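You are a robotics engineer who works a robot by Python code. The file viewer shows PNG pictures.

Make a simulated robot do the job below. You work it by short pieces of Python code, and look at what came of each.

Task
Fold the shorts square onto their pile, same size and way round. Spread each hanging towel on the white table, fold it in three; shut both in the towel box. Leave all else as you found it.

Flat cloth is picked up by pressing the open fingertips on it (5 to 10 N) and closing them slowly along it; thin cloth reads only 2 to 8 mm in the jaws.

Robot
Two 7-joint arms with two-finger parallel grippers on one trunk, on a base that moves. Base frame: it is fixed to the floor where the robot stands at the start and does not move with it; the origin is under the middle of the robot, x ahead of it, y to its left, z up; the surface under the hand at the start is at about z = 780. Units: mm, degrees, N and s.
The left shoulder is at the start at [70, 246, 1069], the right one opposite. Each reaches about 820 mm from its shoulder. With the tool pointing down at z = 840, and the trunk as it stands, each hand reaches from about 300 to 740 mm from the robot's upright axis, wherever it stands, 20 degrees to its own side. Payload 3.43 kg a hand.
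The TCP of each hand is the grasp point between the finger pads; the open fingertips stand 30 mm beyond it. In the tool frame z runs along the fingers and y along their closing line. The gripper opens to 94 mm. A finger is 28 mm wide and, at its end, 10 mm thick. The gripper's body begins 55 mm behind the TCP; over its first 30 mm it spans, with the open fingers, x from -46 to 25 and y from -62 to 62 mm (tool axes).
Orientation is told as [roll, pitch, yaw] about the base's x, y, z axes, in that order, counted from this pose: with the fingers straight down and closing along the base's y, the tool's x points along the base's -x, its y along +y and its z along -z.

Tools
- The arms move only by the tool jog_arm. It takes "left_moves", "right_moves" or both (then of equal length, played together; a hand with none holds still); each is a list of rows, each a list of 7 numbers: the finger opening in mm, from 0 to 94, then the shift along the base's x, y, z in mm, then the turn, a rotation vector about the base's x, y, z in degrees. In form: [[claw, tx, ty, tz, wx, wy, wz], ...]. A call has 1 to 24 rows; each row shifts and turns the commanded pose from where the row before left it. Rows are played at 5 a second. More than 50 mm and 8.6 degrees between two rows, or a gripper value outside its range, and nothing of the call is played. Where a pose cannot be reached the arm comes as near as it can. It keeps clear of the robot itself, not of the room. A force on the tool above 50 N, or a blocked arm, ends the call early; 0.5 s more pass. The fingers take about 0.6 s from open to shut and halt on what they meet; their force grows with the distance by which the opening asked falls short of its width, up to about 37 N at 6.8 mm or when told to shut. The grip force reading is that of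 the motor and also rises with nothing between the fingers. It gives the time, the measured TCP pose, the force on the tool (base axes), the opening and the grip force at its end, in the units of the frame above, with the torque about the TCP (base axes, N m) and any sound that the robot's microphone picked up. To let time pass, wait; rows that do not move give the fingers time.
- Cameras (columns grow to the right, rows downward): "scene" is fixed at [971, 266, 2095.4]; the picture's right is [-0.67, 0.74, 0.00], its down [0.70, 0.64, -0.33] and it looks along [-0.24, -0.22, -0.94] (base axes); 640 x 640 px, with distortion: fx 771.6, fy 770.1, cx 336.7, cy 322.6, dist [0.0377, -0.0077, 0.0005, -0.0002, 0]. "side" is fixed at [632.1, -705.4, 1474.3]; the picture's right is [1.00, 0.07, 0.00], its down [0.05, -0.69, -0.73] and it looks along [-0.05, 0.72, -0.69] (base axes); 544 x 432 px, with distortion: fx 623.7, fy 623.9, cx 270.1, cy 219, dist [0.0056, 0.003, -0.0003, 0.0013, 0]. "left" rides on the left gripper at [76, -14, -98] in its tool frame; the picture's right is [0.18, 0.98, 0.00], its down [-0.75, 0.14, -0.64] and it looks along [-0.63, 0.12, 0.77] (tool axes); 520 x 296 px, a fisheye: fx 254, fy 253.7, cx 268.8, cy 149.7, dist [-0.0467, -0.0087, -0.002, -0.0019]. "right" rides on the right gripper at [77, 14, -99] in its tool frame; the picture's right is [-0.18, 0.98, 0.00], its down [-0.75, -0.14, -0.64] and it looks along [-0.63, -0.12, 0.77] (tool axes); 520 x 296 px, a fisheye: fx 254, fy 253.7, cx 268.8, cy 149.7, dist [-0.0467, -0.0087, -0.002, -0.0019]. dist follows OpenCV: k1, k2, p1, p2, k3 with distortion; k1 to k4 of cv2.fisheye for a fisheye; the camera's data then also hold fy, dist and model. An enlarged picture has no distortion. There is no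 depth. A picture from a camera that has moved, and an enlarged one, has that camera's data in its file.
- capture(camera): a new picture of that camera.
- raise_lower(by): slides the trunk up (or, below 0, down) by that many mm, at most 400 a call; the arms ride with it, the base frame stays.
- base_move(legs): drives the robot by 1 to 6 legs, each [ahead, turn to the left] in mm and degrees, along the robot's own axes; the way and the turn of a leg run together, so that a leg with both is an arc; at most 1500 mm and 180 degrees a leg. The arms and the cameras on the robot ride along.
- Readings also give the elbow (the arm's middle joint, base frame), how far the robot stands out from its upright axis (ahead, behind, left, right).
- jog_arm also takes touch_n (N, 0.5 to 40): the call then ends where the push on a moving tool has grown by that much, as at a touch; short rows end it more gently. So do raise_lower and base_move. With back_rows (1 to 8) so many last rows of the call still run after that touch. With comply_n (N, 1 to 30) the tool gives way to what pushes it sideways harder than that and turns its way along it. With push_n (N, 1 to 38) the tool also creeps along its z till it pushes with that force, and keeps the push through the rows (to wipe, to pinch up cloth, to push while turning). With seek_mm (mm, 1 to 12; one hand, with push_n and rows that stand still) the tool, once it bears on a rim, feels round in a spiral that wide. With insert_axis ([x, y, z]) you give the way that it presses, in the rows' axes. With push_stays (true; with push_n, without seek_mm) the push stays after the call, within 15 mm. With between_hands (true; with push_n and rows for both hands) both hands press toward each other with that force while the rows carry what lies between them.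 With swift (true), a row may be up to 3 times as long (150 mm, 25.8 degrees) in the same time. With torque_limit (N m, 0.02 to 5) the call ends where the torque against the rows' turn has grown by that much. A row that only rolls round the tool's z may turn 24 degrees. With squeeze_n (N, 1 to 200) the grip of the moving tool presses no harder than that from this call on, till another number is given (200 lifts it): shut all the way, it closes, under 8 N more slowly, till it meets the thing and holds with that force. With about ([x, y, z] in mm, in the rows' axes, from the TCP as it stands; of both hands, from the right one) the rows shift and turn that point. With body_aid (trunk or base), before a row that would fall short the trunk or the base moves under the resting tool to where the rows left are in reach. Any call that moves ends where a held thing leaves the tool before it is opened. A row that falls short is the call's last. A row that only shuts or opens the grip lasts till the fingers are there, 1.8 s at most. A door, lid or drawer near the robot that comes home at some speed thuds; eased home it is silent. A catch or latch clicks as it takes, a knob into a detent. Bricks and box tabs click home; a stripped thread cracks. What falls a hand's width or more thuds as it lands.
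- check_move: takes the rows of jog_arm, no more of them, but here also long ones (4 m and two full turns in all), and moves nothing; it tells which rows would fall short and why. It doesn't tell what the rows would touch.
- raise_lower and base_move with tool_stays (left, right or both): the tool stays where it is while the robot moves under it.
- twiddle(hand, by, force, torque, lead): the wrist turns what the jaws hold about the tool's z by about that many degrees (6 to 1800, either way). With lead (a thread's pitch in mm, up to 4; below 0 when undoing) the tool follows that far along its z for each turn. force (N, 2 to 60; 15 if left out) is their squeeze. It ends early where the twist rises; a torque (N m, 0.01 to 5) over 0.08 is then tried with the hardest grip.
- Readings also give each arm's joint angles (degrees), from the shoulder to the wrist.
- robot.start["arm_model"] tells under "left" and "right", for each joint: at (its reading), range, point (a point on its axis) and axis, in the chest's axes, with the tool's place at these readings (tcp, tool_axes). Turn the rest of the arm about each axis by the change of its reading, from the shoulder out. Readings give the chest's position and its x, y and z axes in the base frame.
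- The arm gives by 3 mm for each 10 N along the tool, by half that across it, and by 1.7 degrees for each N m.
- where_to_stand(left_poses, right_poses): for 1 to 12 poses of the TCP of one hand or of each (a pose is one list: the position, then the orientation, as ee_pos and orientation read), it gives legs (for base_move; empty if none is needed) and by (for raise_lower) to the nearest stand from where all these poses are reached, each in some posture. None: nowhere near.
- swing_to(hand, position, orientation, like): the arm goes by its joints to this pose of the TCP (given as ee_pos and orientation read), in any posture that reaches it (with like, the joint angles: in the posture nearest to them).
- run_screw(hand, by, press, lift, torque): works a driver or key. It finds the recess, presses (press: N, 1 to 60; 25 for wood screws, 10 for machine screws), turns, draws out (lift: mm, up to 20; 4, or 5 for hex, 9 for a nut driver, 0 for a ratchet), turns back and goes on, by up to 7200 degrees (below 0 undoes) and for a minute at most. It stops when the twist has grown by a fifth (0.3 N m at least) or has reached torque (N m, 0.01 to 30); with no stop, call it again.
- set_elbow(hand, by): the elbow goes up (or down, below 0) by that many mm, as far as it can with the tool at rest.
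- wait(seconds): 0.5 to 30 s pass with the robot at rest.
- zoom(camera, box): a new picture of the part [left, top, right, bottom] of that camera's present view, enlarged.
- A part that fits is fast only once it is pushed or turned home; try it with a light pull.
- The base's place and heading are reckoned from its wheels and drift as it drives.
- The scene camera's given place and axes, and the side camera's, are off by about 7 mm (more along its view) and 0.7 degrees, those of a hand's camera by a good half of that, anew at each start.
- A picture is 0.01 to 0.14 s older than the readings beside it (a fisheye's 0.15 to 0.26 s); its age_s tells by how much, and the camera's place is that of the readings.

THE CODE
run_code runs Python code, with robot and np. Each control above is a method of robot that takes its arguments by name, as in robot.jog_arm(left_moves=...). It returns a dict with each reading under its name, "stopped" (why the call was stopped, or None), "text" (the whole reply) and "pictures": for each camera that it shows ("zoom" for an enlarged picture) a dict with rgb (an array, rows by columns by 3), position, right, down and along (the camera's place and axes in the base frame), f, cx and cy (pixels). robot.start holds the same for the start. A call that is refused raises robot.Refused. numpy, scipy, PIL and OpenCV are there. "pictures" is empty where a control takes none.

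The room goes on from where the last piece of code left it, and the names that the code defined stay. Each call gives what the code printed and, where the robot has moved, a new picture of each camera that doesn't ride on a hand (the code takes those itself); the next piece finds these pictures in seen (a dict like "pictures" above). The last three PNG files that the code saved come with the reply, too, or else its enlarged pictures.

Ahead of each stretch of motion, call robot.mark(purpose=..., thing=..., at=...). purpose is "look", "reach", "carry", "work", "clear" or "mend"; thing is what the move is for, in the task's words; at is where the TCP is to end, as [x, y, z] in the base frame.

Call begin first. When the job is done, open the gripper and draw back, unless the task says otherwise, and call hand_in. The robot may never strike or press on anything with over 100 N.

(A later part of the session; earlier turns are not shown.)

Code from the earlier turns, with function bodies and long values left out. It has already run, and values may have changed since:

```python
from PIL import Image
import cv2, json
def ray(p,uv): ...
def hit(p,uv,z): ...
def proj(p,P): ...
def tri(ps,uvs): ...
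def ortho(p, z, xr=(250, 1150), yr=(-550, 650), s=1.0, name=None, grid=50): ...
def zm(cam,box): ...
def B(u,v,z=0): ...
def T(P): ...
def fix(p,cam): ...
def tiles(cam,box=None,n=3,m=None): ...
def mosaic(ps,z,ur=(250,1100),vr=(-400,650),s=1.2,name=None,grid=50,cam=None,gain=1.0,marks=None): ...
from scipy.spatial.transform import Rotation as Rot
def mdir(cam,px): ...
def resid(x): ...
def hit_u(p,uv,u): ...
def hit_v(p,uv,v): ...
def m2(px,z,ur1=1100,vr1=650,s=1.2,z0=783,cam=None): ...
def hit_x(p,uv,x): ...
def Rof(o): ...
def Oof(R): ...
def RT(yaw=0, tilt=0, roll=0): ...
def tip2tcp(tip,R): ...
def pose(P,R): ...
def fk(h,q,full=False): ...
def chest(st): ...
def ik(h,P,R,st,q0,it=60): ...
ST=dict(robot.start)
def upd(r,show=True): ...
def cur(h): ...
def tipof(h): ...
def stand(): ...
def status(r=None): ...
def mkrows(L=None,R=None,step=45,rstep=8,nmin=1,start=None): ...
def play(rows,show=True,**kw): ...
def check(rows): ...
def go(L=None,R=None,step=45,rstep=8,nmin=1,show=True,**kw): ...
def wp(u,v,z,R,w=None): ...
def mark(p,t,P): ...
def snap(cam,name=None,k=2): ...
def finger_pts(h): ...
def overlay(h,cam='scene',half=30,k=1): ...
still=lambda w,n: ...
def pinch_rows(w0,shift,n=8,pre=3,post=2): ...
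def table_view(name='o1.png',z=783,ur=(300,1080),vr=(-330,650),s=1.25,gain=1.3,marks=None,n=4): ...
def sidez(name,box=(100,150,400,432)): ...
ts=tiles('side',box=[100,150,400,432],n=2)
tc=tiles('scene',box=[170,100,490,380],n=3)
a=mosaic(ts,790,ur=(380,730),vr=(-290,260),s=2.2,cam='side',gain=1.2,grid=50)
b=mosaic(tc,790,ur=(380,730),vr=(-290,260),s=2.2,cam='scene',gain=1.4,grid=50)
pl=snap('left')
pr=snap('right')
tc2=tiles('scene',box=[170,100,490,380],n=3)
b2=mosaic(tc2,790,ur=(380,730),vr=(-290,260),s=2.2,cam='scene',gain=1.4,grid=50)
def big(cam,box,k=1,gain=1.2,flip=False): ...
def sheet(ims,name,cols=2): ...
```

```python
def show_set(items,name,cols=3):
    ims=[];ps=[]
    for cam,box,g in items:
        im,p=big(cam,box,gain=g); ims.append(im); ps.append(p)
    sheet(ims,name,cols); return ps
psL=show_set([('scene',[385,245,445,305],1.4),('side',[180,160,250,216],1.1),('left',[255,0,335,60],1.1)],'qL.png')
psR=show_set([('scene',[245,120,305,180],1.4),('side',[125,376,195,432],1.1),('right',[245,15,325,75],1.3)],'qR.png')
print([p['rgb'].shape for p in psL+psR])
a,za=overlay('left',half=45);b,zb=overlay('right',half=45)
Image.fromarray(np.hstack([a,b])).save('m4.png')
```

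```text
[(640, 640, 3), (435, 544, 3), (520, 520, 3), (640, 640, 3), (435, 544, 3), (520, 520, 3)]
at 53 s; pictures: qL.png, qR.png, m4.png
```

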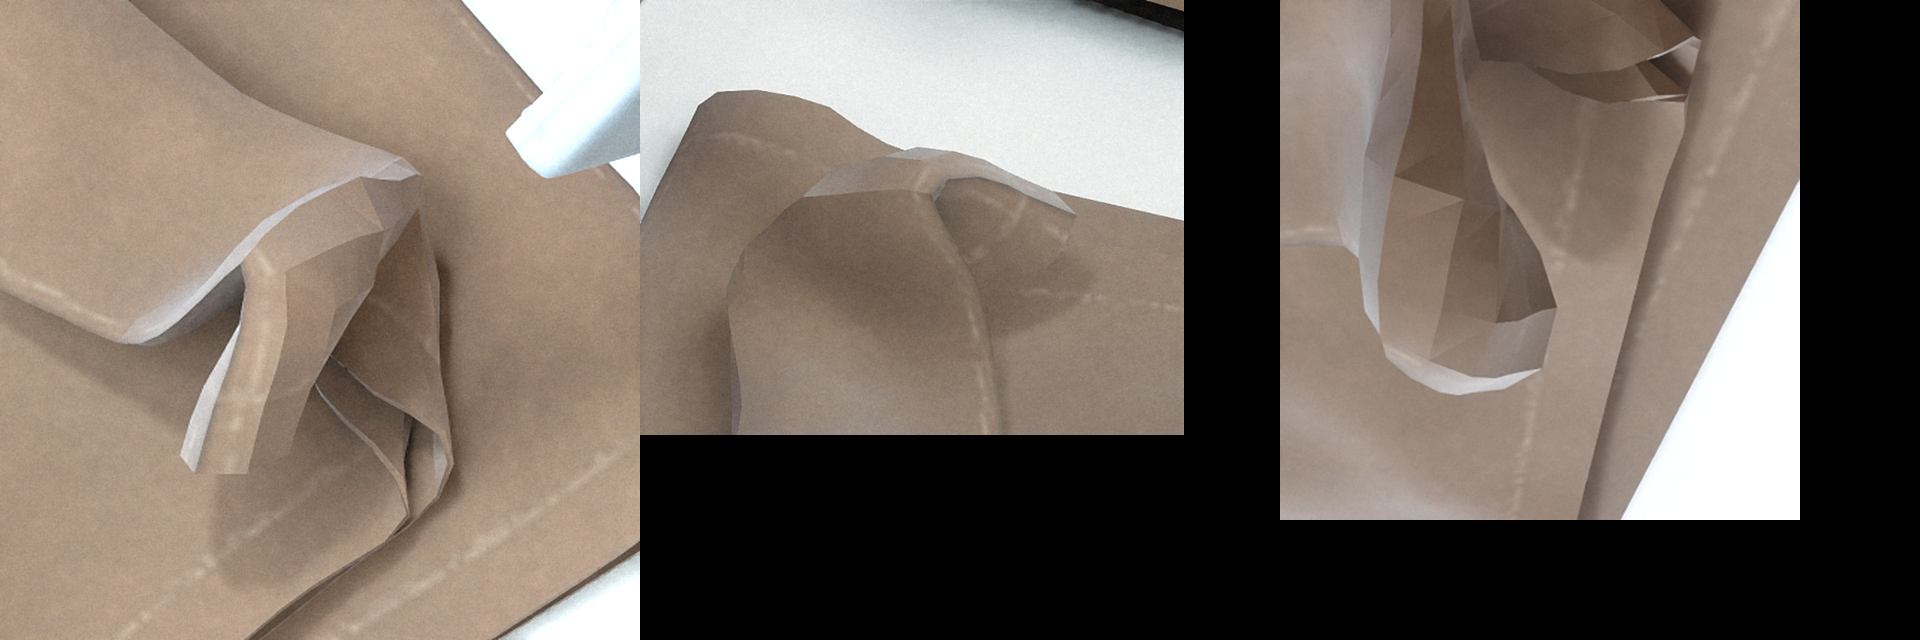

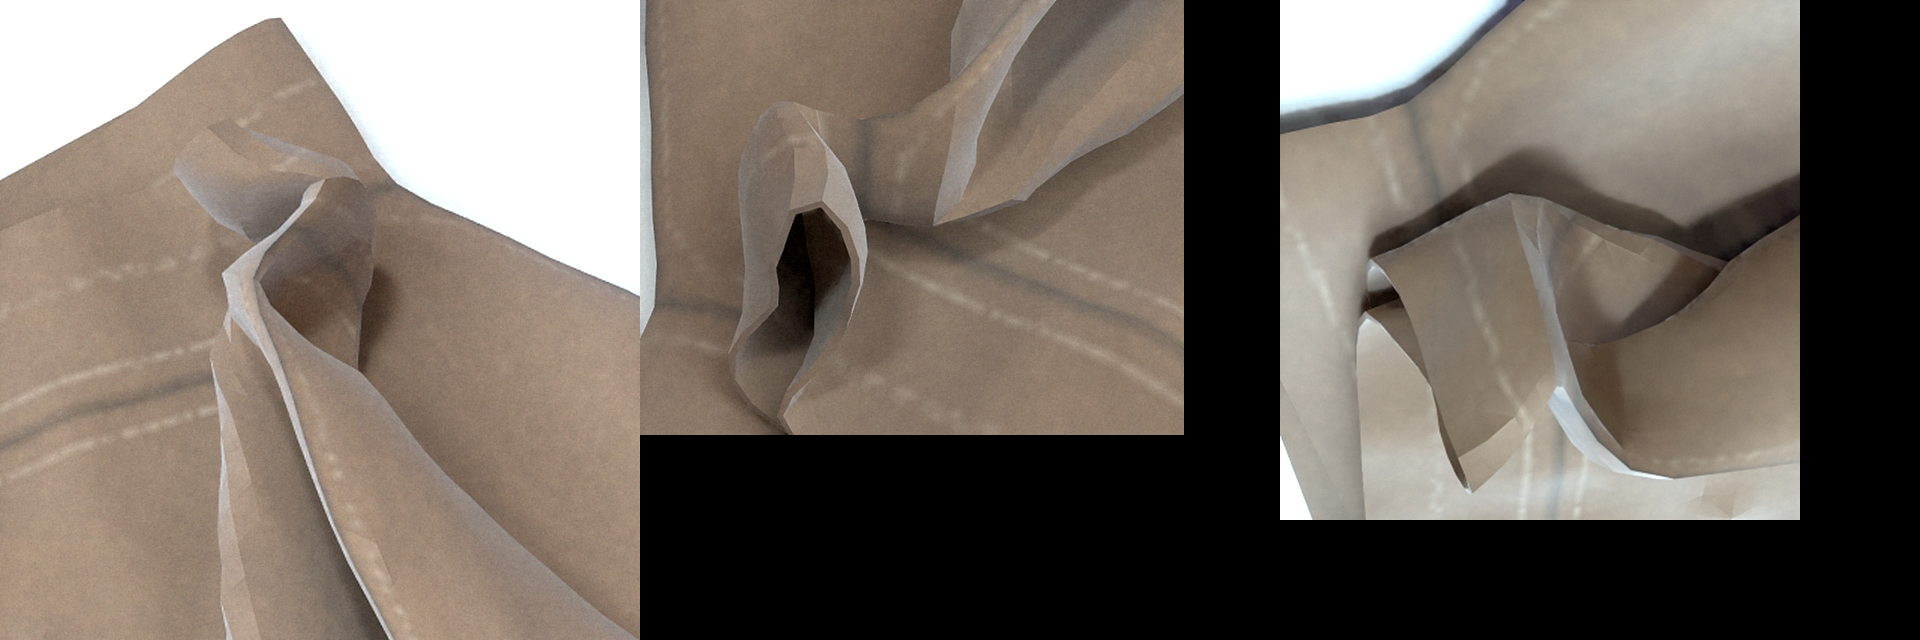

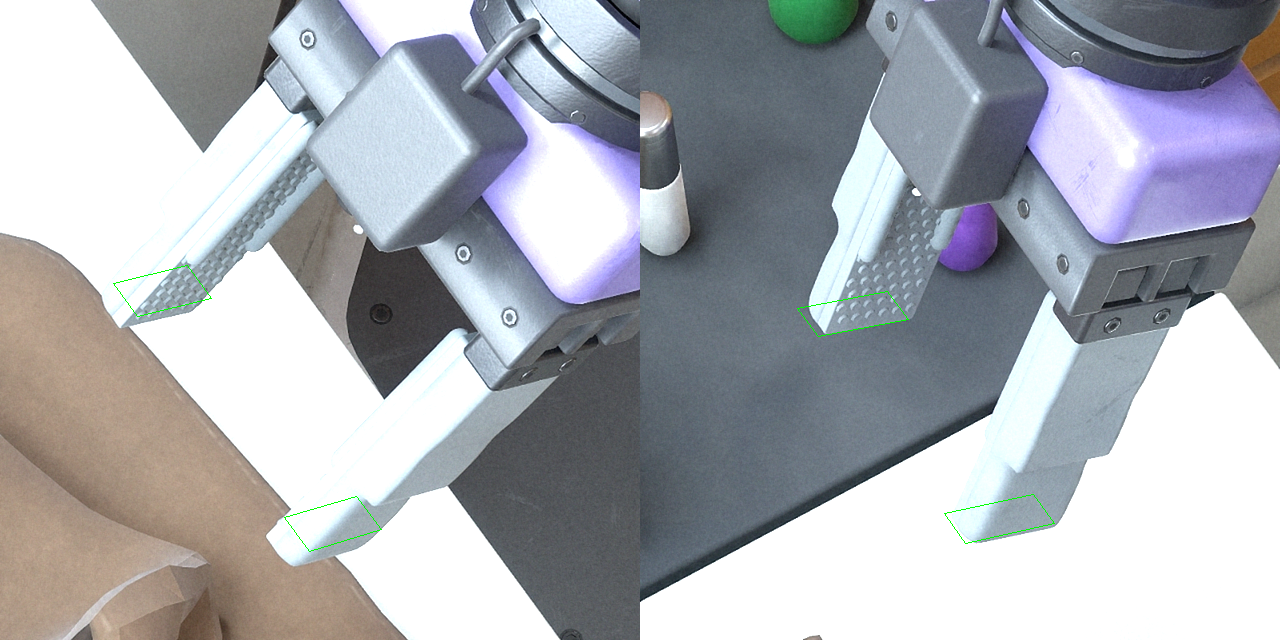

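```python
def shifted(p,off):
    p=dict(p);p['position']=p['position']+off;return p
psL2=psL[:2]+[shifted(psL[2],B(1.5,-8.5))]; psR2=psR[:2]+[shifted(psR[2],B(-3,-9))]
for n,ps,uv in [('Lcorner',psL2,[(196,472),(435,213),(261,370)]),('Lridge',psL2,[(250,258),(295,190),(105,352)]),('Rcorner',psR2,[(212,122),(168,207),(190,492)]),('Rridge',psR2,[(325,180),(145,102),(278,388)]),('Rbend',psR2,[(224,273),(295,223),(392,478)])]:
    X,e=tri(ps[:2],uv[:2]);X3,e3=tri(ps,uv); print(n,T(X).round(1),e,T(X3).round(1),e3)
X,e=tri([psL2[0],psL2[2]],[(249,473),(277,308)]);print('hem pt',T(X).round(1),e)
X,e=tri([psL2[0],psL2[2]],[(452,465),(412,37)]);print('hem fold',T(X).round(1),e)
X,e=tri([psL2[0],psL2[1]],[(130,343),(328,268)]);print('inner side',T(X).round(1),e)
X,e=tri([psR2[1],psR2[2]],[(92,355),(92,260)]);print('waist fold',T(X).round(1),e)
```

```text
Lcorner [505.  184.7 823.1] [0.1, 0.1] [504.2 186.3 821.9] [1.9, 0.3, 2.0]
Lridge [482.7 163.2 840.7] [1.3, 1.3] [483.1 162.1 841.5] [1.9, 1.3, 1.5]
Rcorner [ 552.2 -209.   837.3] [0.0, 0.0] [ 553.1 -209.8  839.3] [1.8, 0.1, 1.8]
Rridge [ 539.4 -191.9  831.6] [0.5, 0.5] [ 540.3 -193.2  833.4] [2.1, 0.7, 2.2]
Rbend [ 561.5 -194.3  814.9] [1.1, 1.1] [ 565.7 -187.7  827.4] [2.3, 11.4, 11.3]
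hem pt [495.6 188.  816.6] [0.2, 0.2]
hem fold [461.2 198.4 797.7] [1.7, 1.7]
inner side [496.9 159.2 824.5] [4.8, 4.8]
waist fold [ 539.  -220.1  802.8] [2.0, 2.0]
at 53 s; pictures: none, as the robot has not moved
```

```python
def RG(yaw,tilt=0,dirn=0):
    ax=Rot.from_euler('z',dirn-15.7,degrees=True).apply([0,1,0])
    return Rot.from_rotvec(-np.radians(tilt)*ax).as_matrix()@RT(yaw)
OL=np.array([1.5,-8.5,3]);OR=np.array([-3,-9,3])   # scene - odometry, per hand
def wl(u,v,z,R,w=None): return wp(u-OL[0],v-OL[1],z-OL[2],R,w)
def wr(u,v,z,R,w=None): return wp(u-OR[0],v-OR[1],z-OR[2],R,w)
def plan(yl):
    Lw=[wl(502,183,865,RG(yl),34),wl(502,183,806,RG(yl),34),wl(520,205,900,RG(yl+25,15),0),wl(730,216,1075,RG(yl+55,40),0),wl(410,218,803,RG(yl+55,45),0)]
    Rw=[wr(550,-215,875,RG(-60),40),wr(550,-215,817,RG(-60),40),wr(575,-230,880,RG(-70,15),0),wr(725,-240,960,RG(-85,40),0),wr(530,-240,803,RG(-85,45),0)]
    return Lw,Rw
def chk(L=None,R=None):
    rows=mkrows(L,R,step=400,rstep=60)
    t=robot.check_move(**{h+'_moves':v for h,v in rows.items()})['text']; print(len(next(iter(rows.values()))),t[:900])
for yl in (35,-145):
    Lw,Rw=plan(yl); print(yl); chk(L=Lw)
chk(R=Rw)
print([ (k,v) for k,v in ST.items() if 'allow' in k])
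```

```text
35
6 left hand would fall short: row 6 (row 6: joint 4 at its end (1 is at the shoulder); short by 39.0 mm and 1.0 degrees; the last pose is in reach with the trunk moved by 50.0 mm; with body_aid the robot looks for a place from which the rows are in reach)
-145
8 left hand would fall short: row 8 (row 8: joint 4 at its end (1 is at the shoulder); short by 39.0 mm and 1.0 degrees; the last pose is in reach with the trunk moved by 50.0 mm; with body_aid the robot looks for a place from which the rows are in reach)
6 every row is in reach
[("left joints allow a turn about the tool's z of", [280.0, -60.0]), ("right joints allow a turn about the tool's z of", [200.0, -250.0])]
at 53 s; pictures: scene, side
```

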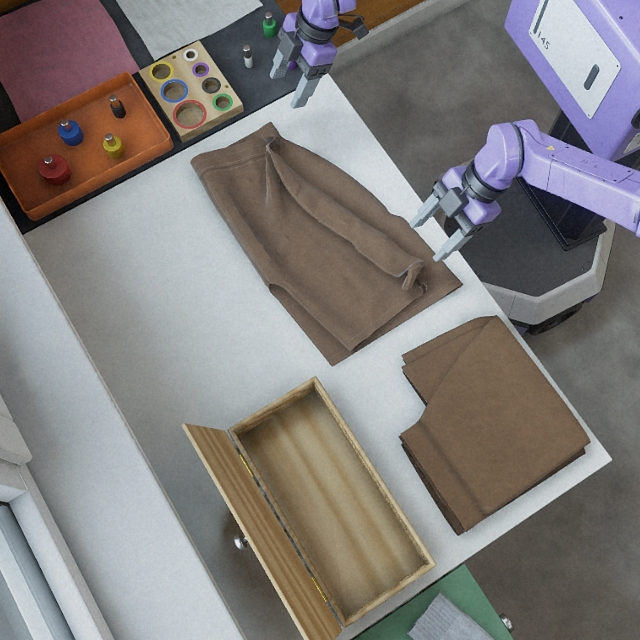

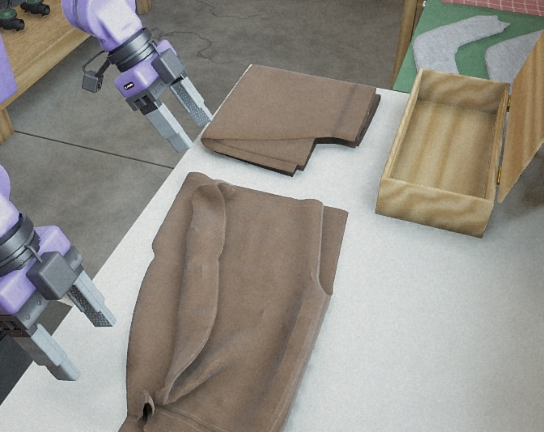

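```python
Lw=[wl(502,183,858,RG(35),34)]; Rw=[wr(550,-215,866,RG(-60),42)]
mark('mend','shorts',Lw[0][0])
rows=mkrows(Lw,Rw,step=40,rstep=8.3); t=check(rows)
play(rows)
pl=snap('left'); pr=snap('right')
def draw(p,pts,col=(255,0,255),k=2,lines=None):
    im=np.array(Image.fromarray(p['rgb']).resize((p['rgb'].shape[1]*k,p['rgb'].shape[0]*k),Image.LANCZOS))
    for q in np.atleast_2d(proj(p,pts)): cv2.circle(im,tuple(int(round((a+.5)*k)) for a in q),4,col,1)
    return im
def fp(h,dz=0): return finger_pts(h).reshape(-1,3)+[0,0,dz]
a=draw(pl,np.vstack([fp('left',-52),B(*(np.array([505,184.7,823])-OL))])); b=draw(pr,np.vstack([fp('right',-49),B(*(np.array([552,-209,837])-OR))]))
Image.fromarray(np.vstack([a[::-1,::-1],b[::-1,::-1]])).save('lr.png')
a,za=overlay('left',half=45);b,zb=overlay('right',half=45)
Image.fromarray(np.hstack([a,b])).save('m4.png')
```

```text
8 rows: every row is in reach
l tip [501.4 192.  854.8] o [ 0.1  0.  34.8] w 33.8 g 0.0 F [-0.3 -0.2  0.3] q [125  33  46  97 -40 -79 108]
r tip [ 552.8 -205.4  862.9] o [ -0.2   0.2 -60.3] w 41.4 g 0.1 F [-0.3 -0.2  0. ] q [124  23  36  76 -24 -79 106]
stand (np.float64(-30.7), np.float64(48.3), np.float64(-3.7), 1067.1) t 55.6 []
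at 56 s; pictures: scene, side, lr.png, m4.png
```

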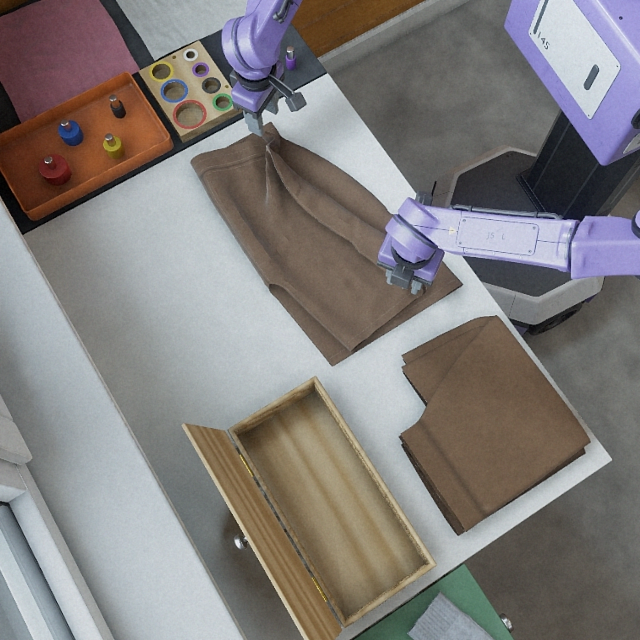

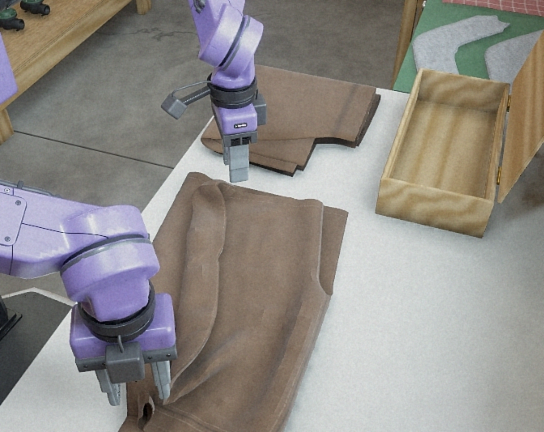

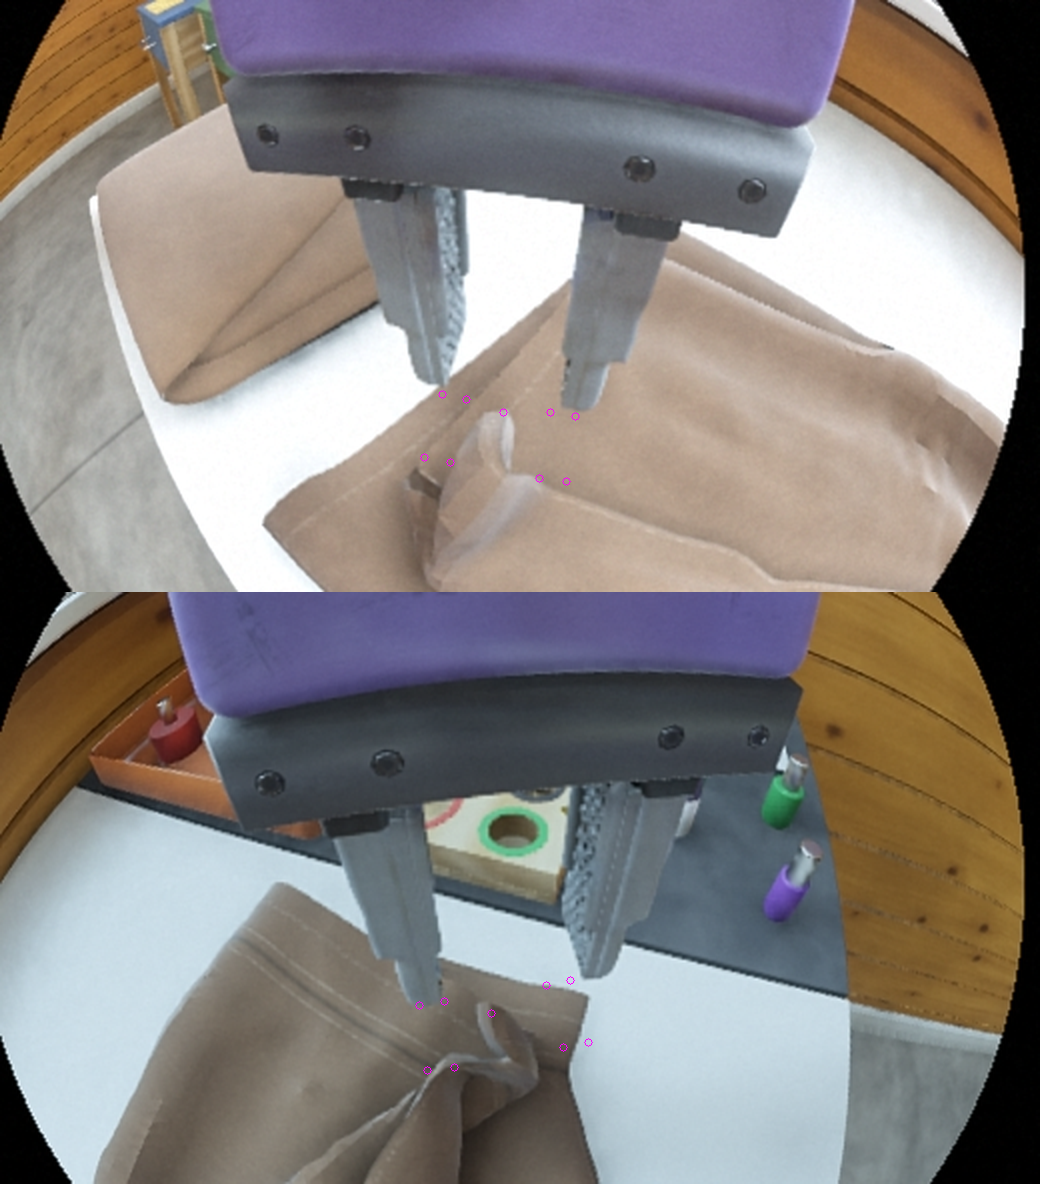

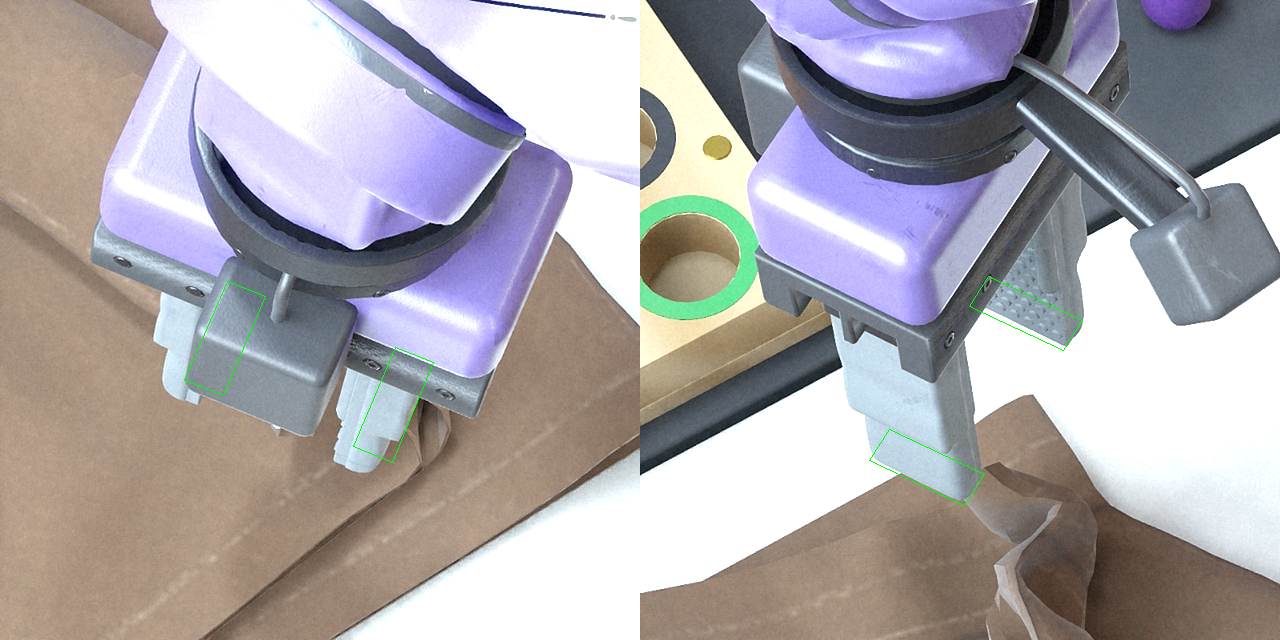

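```python
go(L=[wl(501,184.5,805,RG(35),34)],R=[wr(550,-217,817,RG(-60),40)],step=25,show=False)
r=play({'left':[[17,0,0,0,0,0,0],[0,0,0,0,0,0,0]],'right':[[20,0,0,0,0,0,0],[0,0,0,0,0,0,0]]})
def hands(name='lr.png',gain=1.0):
    pl=snap('left'); pr=snap('right')
    im=np.clip(np.vstack([pl['rgb'][::-1,::-1],pr['rgb'][::-1,::-1]])*float(gain),0,255).astype(np.uint8)
    Image.fromarray(im).resize((1040,1184),Image.LANCZOS).save(name); return pl,pr
pl,pr=hands()
```

```text
l tip [499.  192.8 802.3] o [ 0.1  0.  35.3] w 2.3 g 36.6 F [ 0.2 -0.2  0.1] q [119  33  45  98 -46 -72 108]
r tip [ 552.8 -208.1  813.9] o [  0.1  -0.3 -59.8] w 2.9 g 36.7 F [-0.1 -0.4  0.2] q [118  23  36  76 -30 -72 105]
stand (np.float64(-31.0), np.float64(48.3), np.float64(-3.7), 1067.9) t 57.9 []
at 58 s; pictures: scene, side, lr.png
```

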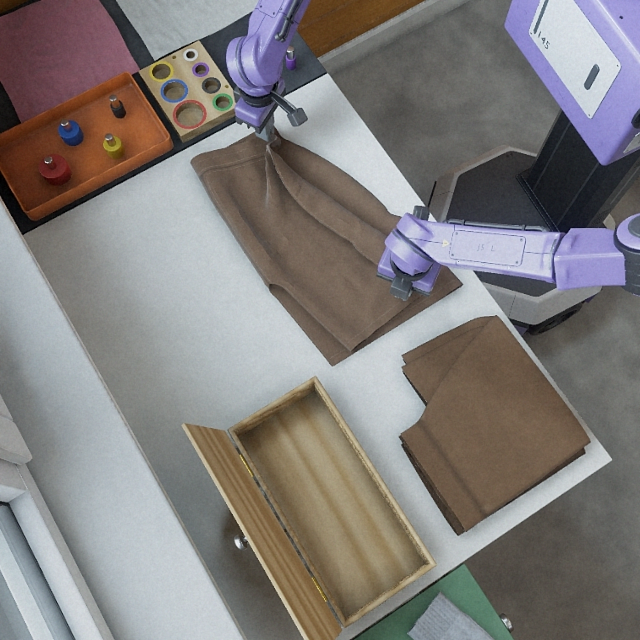

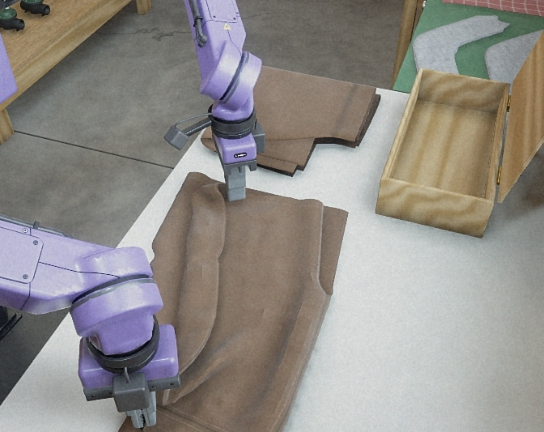

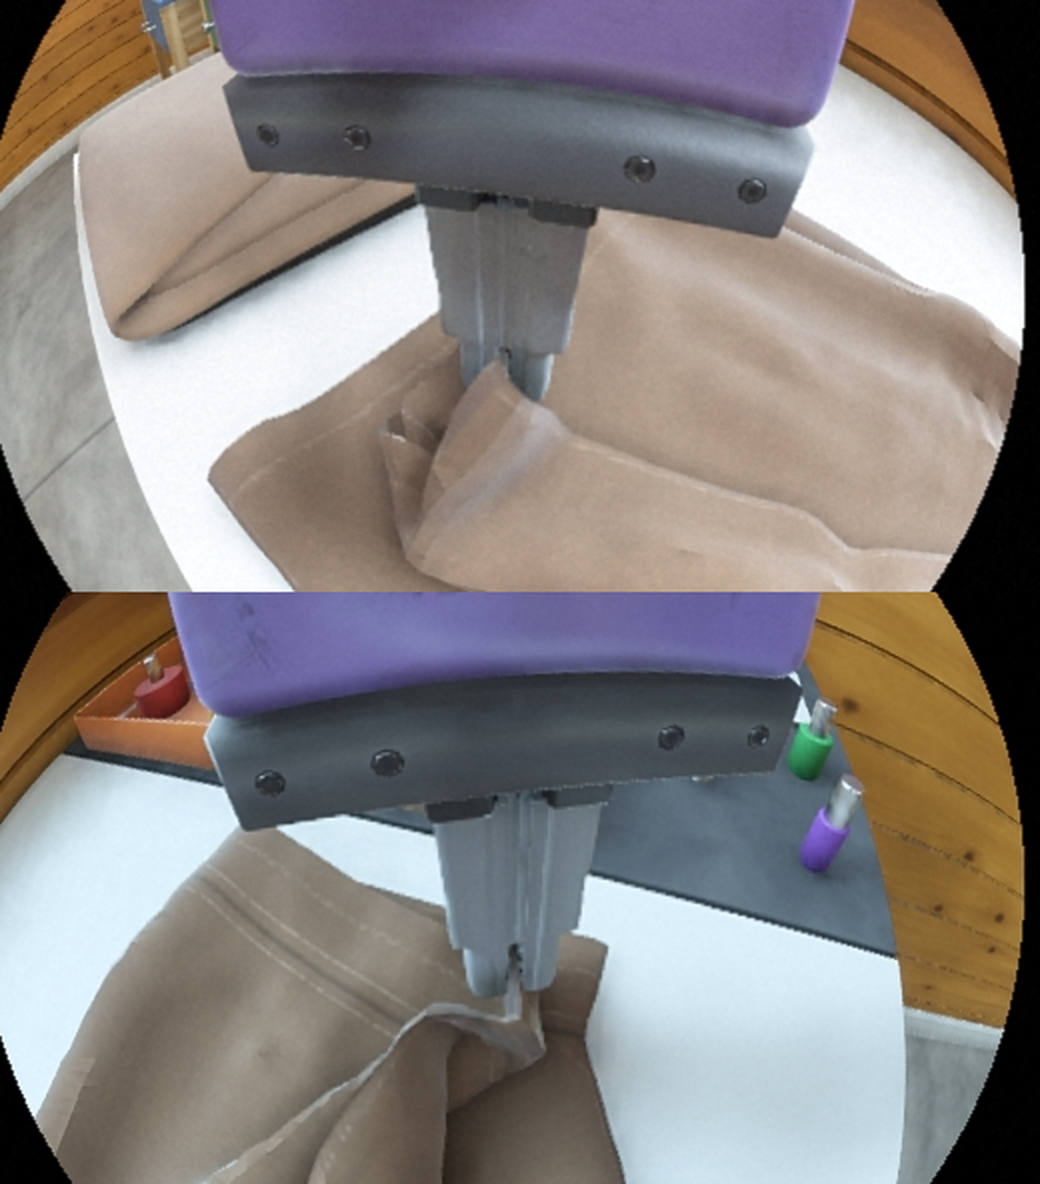

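```python
Lw=[wl(520,205,875,RG(55,8),0),wl(580,214,950,RG(75,20)),wl(665,218,1035,RG(88,32)),wl(738,220,1072,RG(90,38))]
Rw=[wr(570,-232,842,RG(-68,6),0),wr(622,-238,885,RG(-78,18)),wr(685,-240,945,RG(-85,30)),wr(734,-240,957,RG(-88,36))]
rows=mkrows(Lw,Rw,step=30,rstep=8); t=check(rows)
if 'every row' in t:
    mark('mend','shorts',Lw[-1][0]); play(rows)
    pl,pr=hands(); sidez('sd.png',(100,40,480,432))
    _=table_view(ur=(330,800),vr=(-320,300),s=2)
```

```text
14 rows: every row is in reach
l tip [ 736.5  228.8 1069.4] o [-38.2   0.   89.8] w 2.3 g 37.5 F [-1.6  0.9  1.3] q [129  20  46  57 -47 -65 139]
r tip [ 736.9 -231.2  953.9] o [ 36.   -1.  -88.3] w 2.9 g 37.0 F [-0.4 -1.9  1. ] q [119  16  35  51 -35 -50 118]
stand (np.float64(-31.0), np.float64(48.3), np.float64(-3.7), 1067.6) t 61.5 []
at 63 s; pictures: scene, side, lr.png, sd.png, o1.png
```

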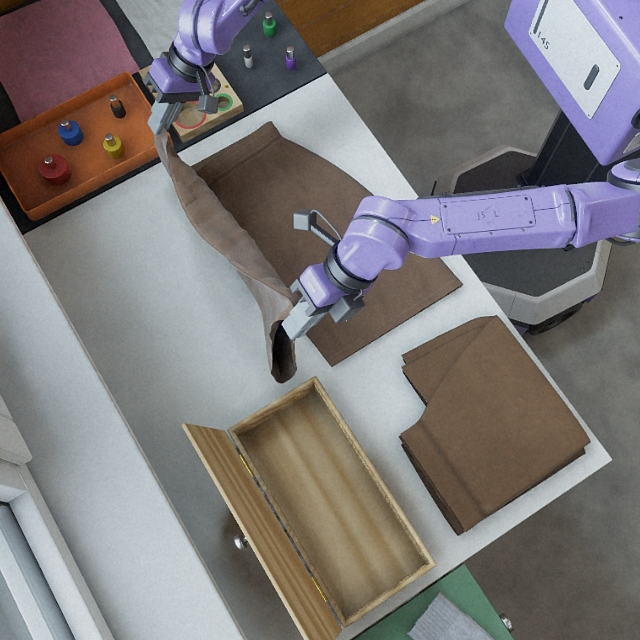

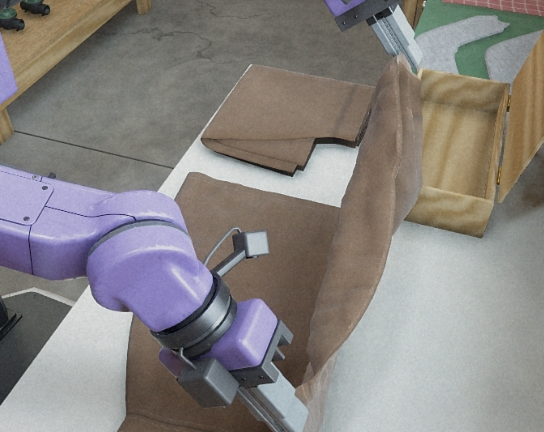

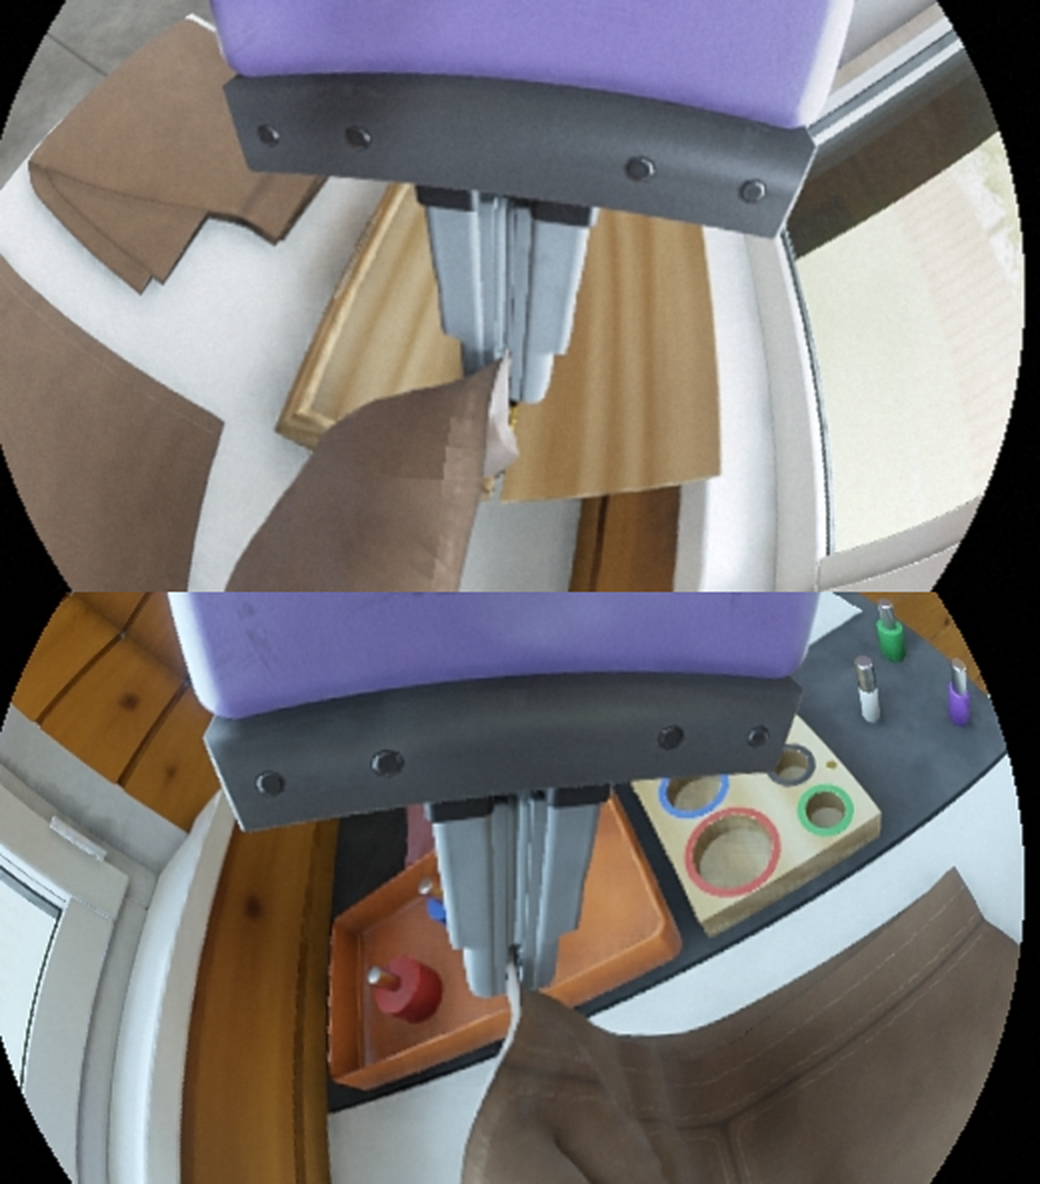

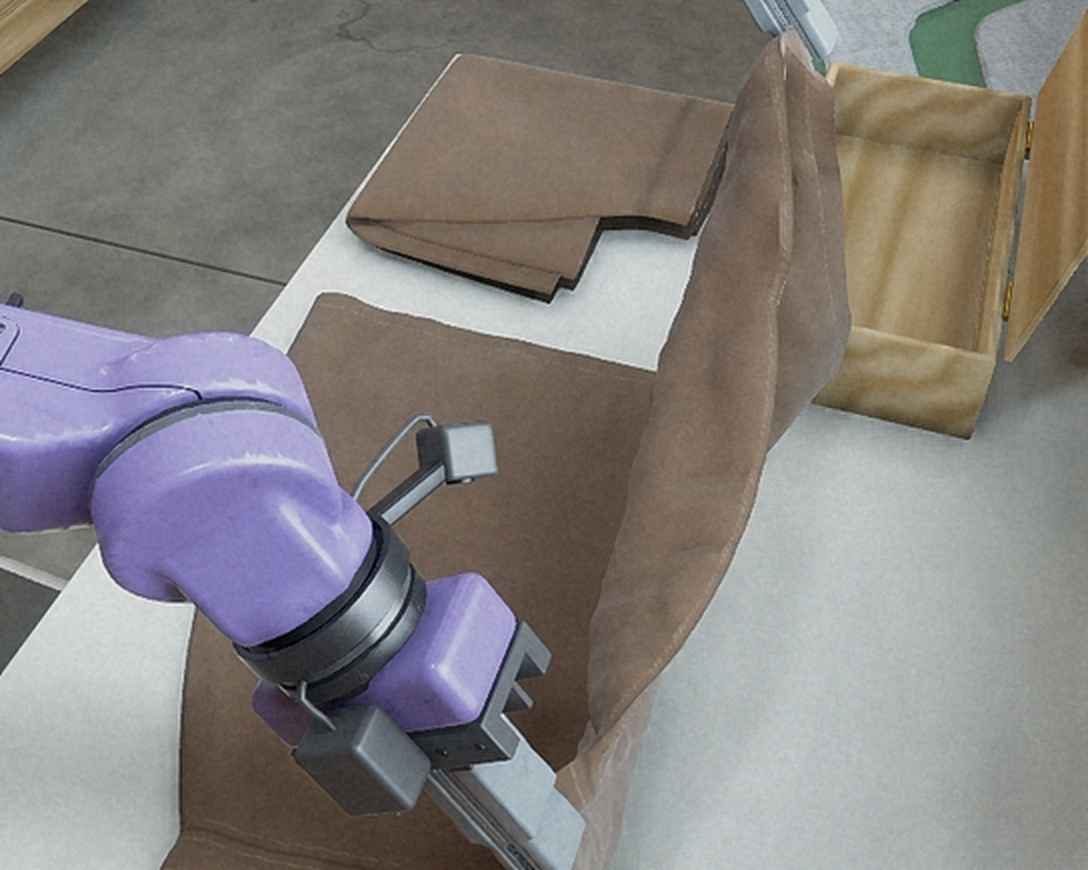

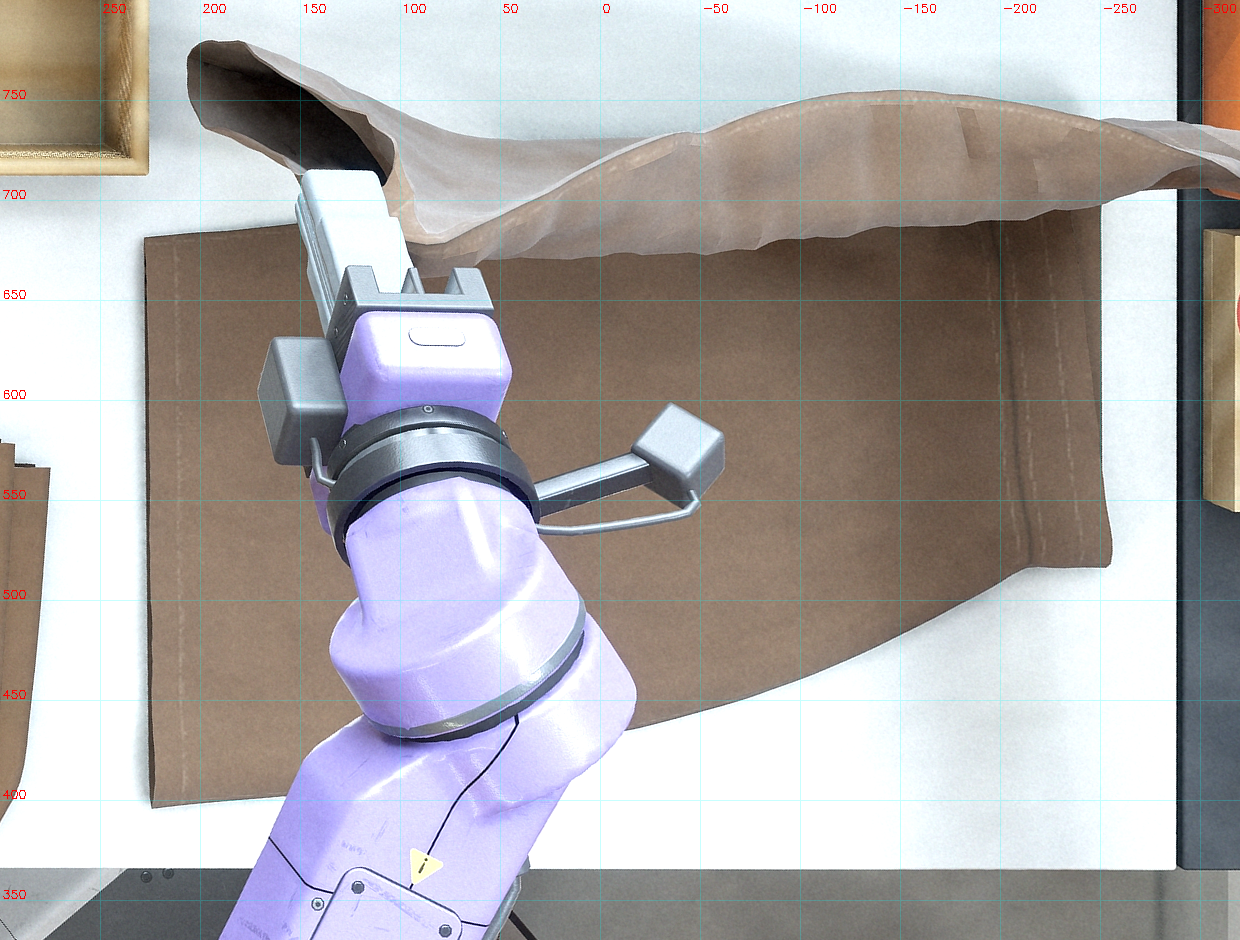

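```python
Lw=[wl(738,238,1075,RG(90,38))]; Rw=[wr(734,-258,955,RG(-88,36))]
r=go(Lw,Rw,step=3,touch_n=4)
print(np.linalg.norm(tipof('left')-tipof('right')))
pl,pr=hands(); sidez('sd.png',(100,40,480,432))
_=table_view(ur=(330,800),vr=(-320,300),s=2)
```

```text
l tip [ 737.3  245.6 1071.1] o [-38.1   0.   90.2] w 2.3 g 37.4 F [-1.4 -1.   0.9] q [129  22  45  57 -46 -65 138]
r tip [ 737.1 -247.5  952.1] o [ 35.9  -0.9 -88.2] w 2.9 g 36.7 F [-0.4  0.8  1.7] q [118  17  35  51 -35 -49 115]
stand (np.float64(-30.7), np.float64(48.4), np.float64(-3.7), 1067.6) t 66.3 []
507.26139396994137
at 67 s; pictures: scene, side, lr.png, sd.png, o1.png
```

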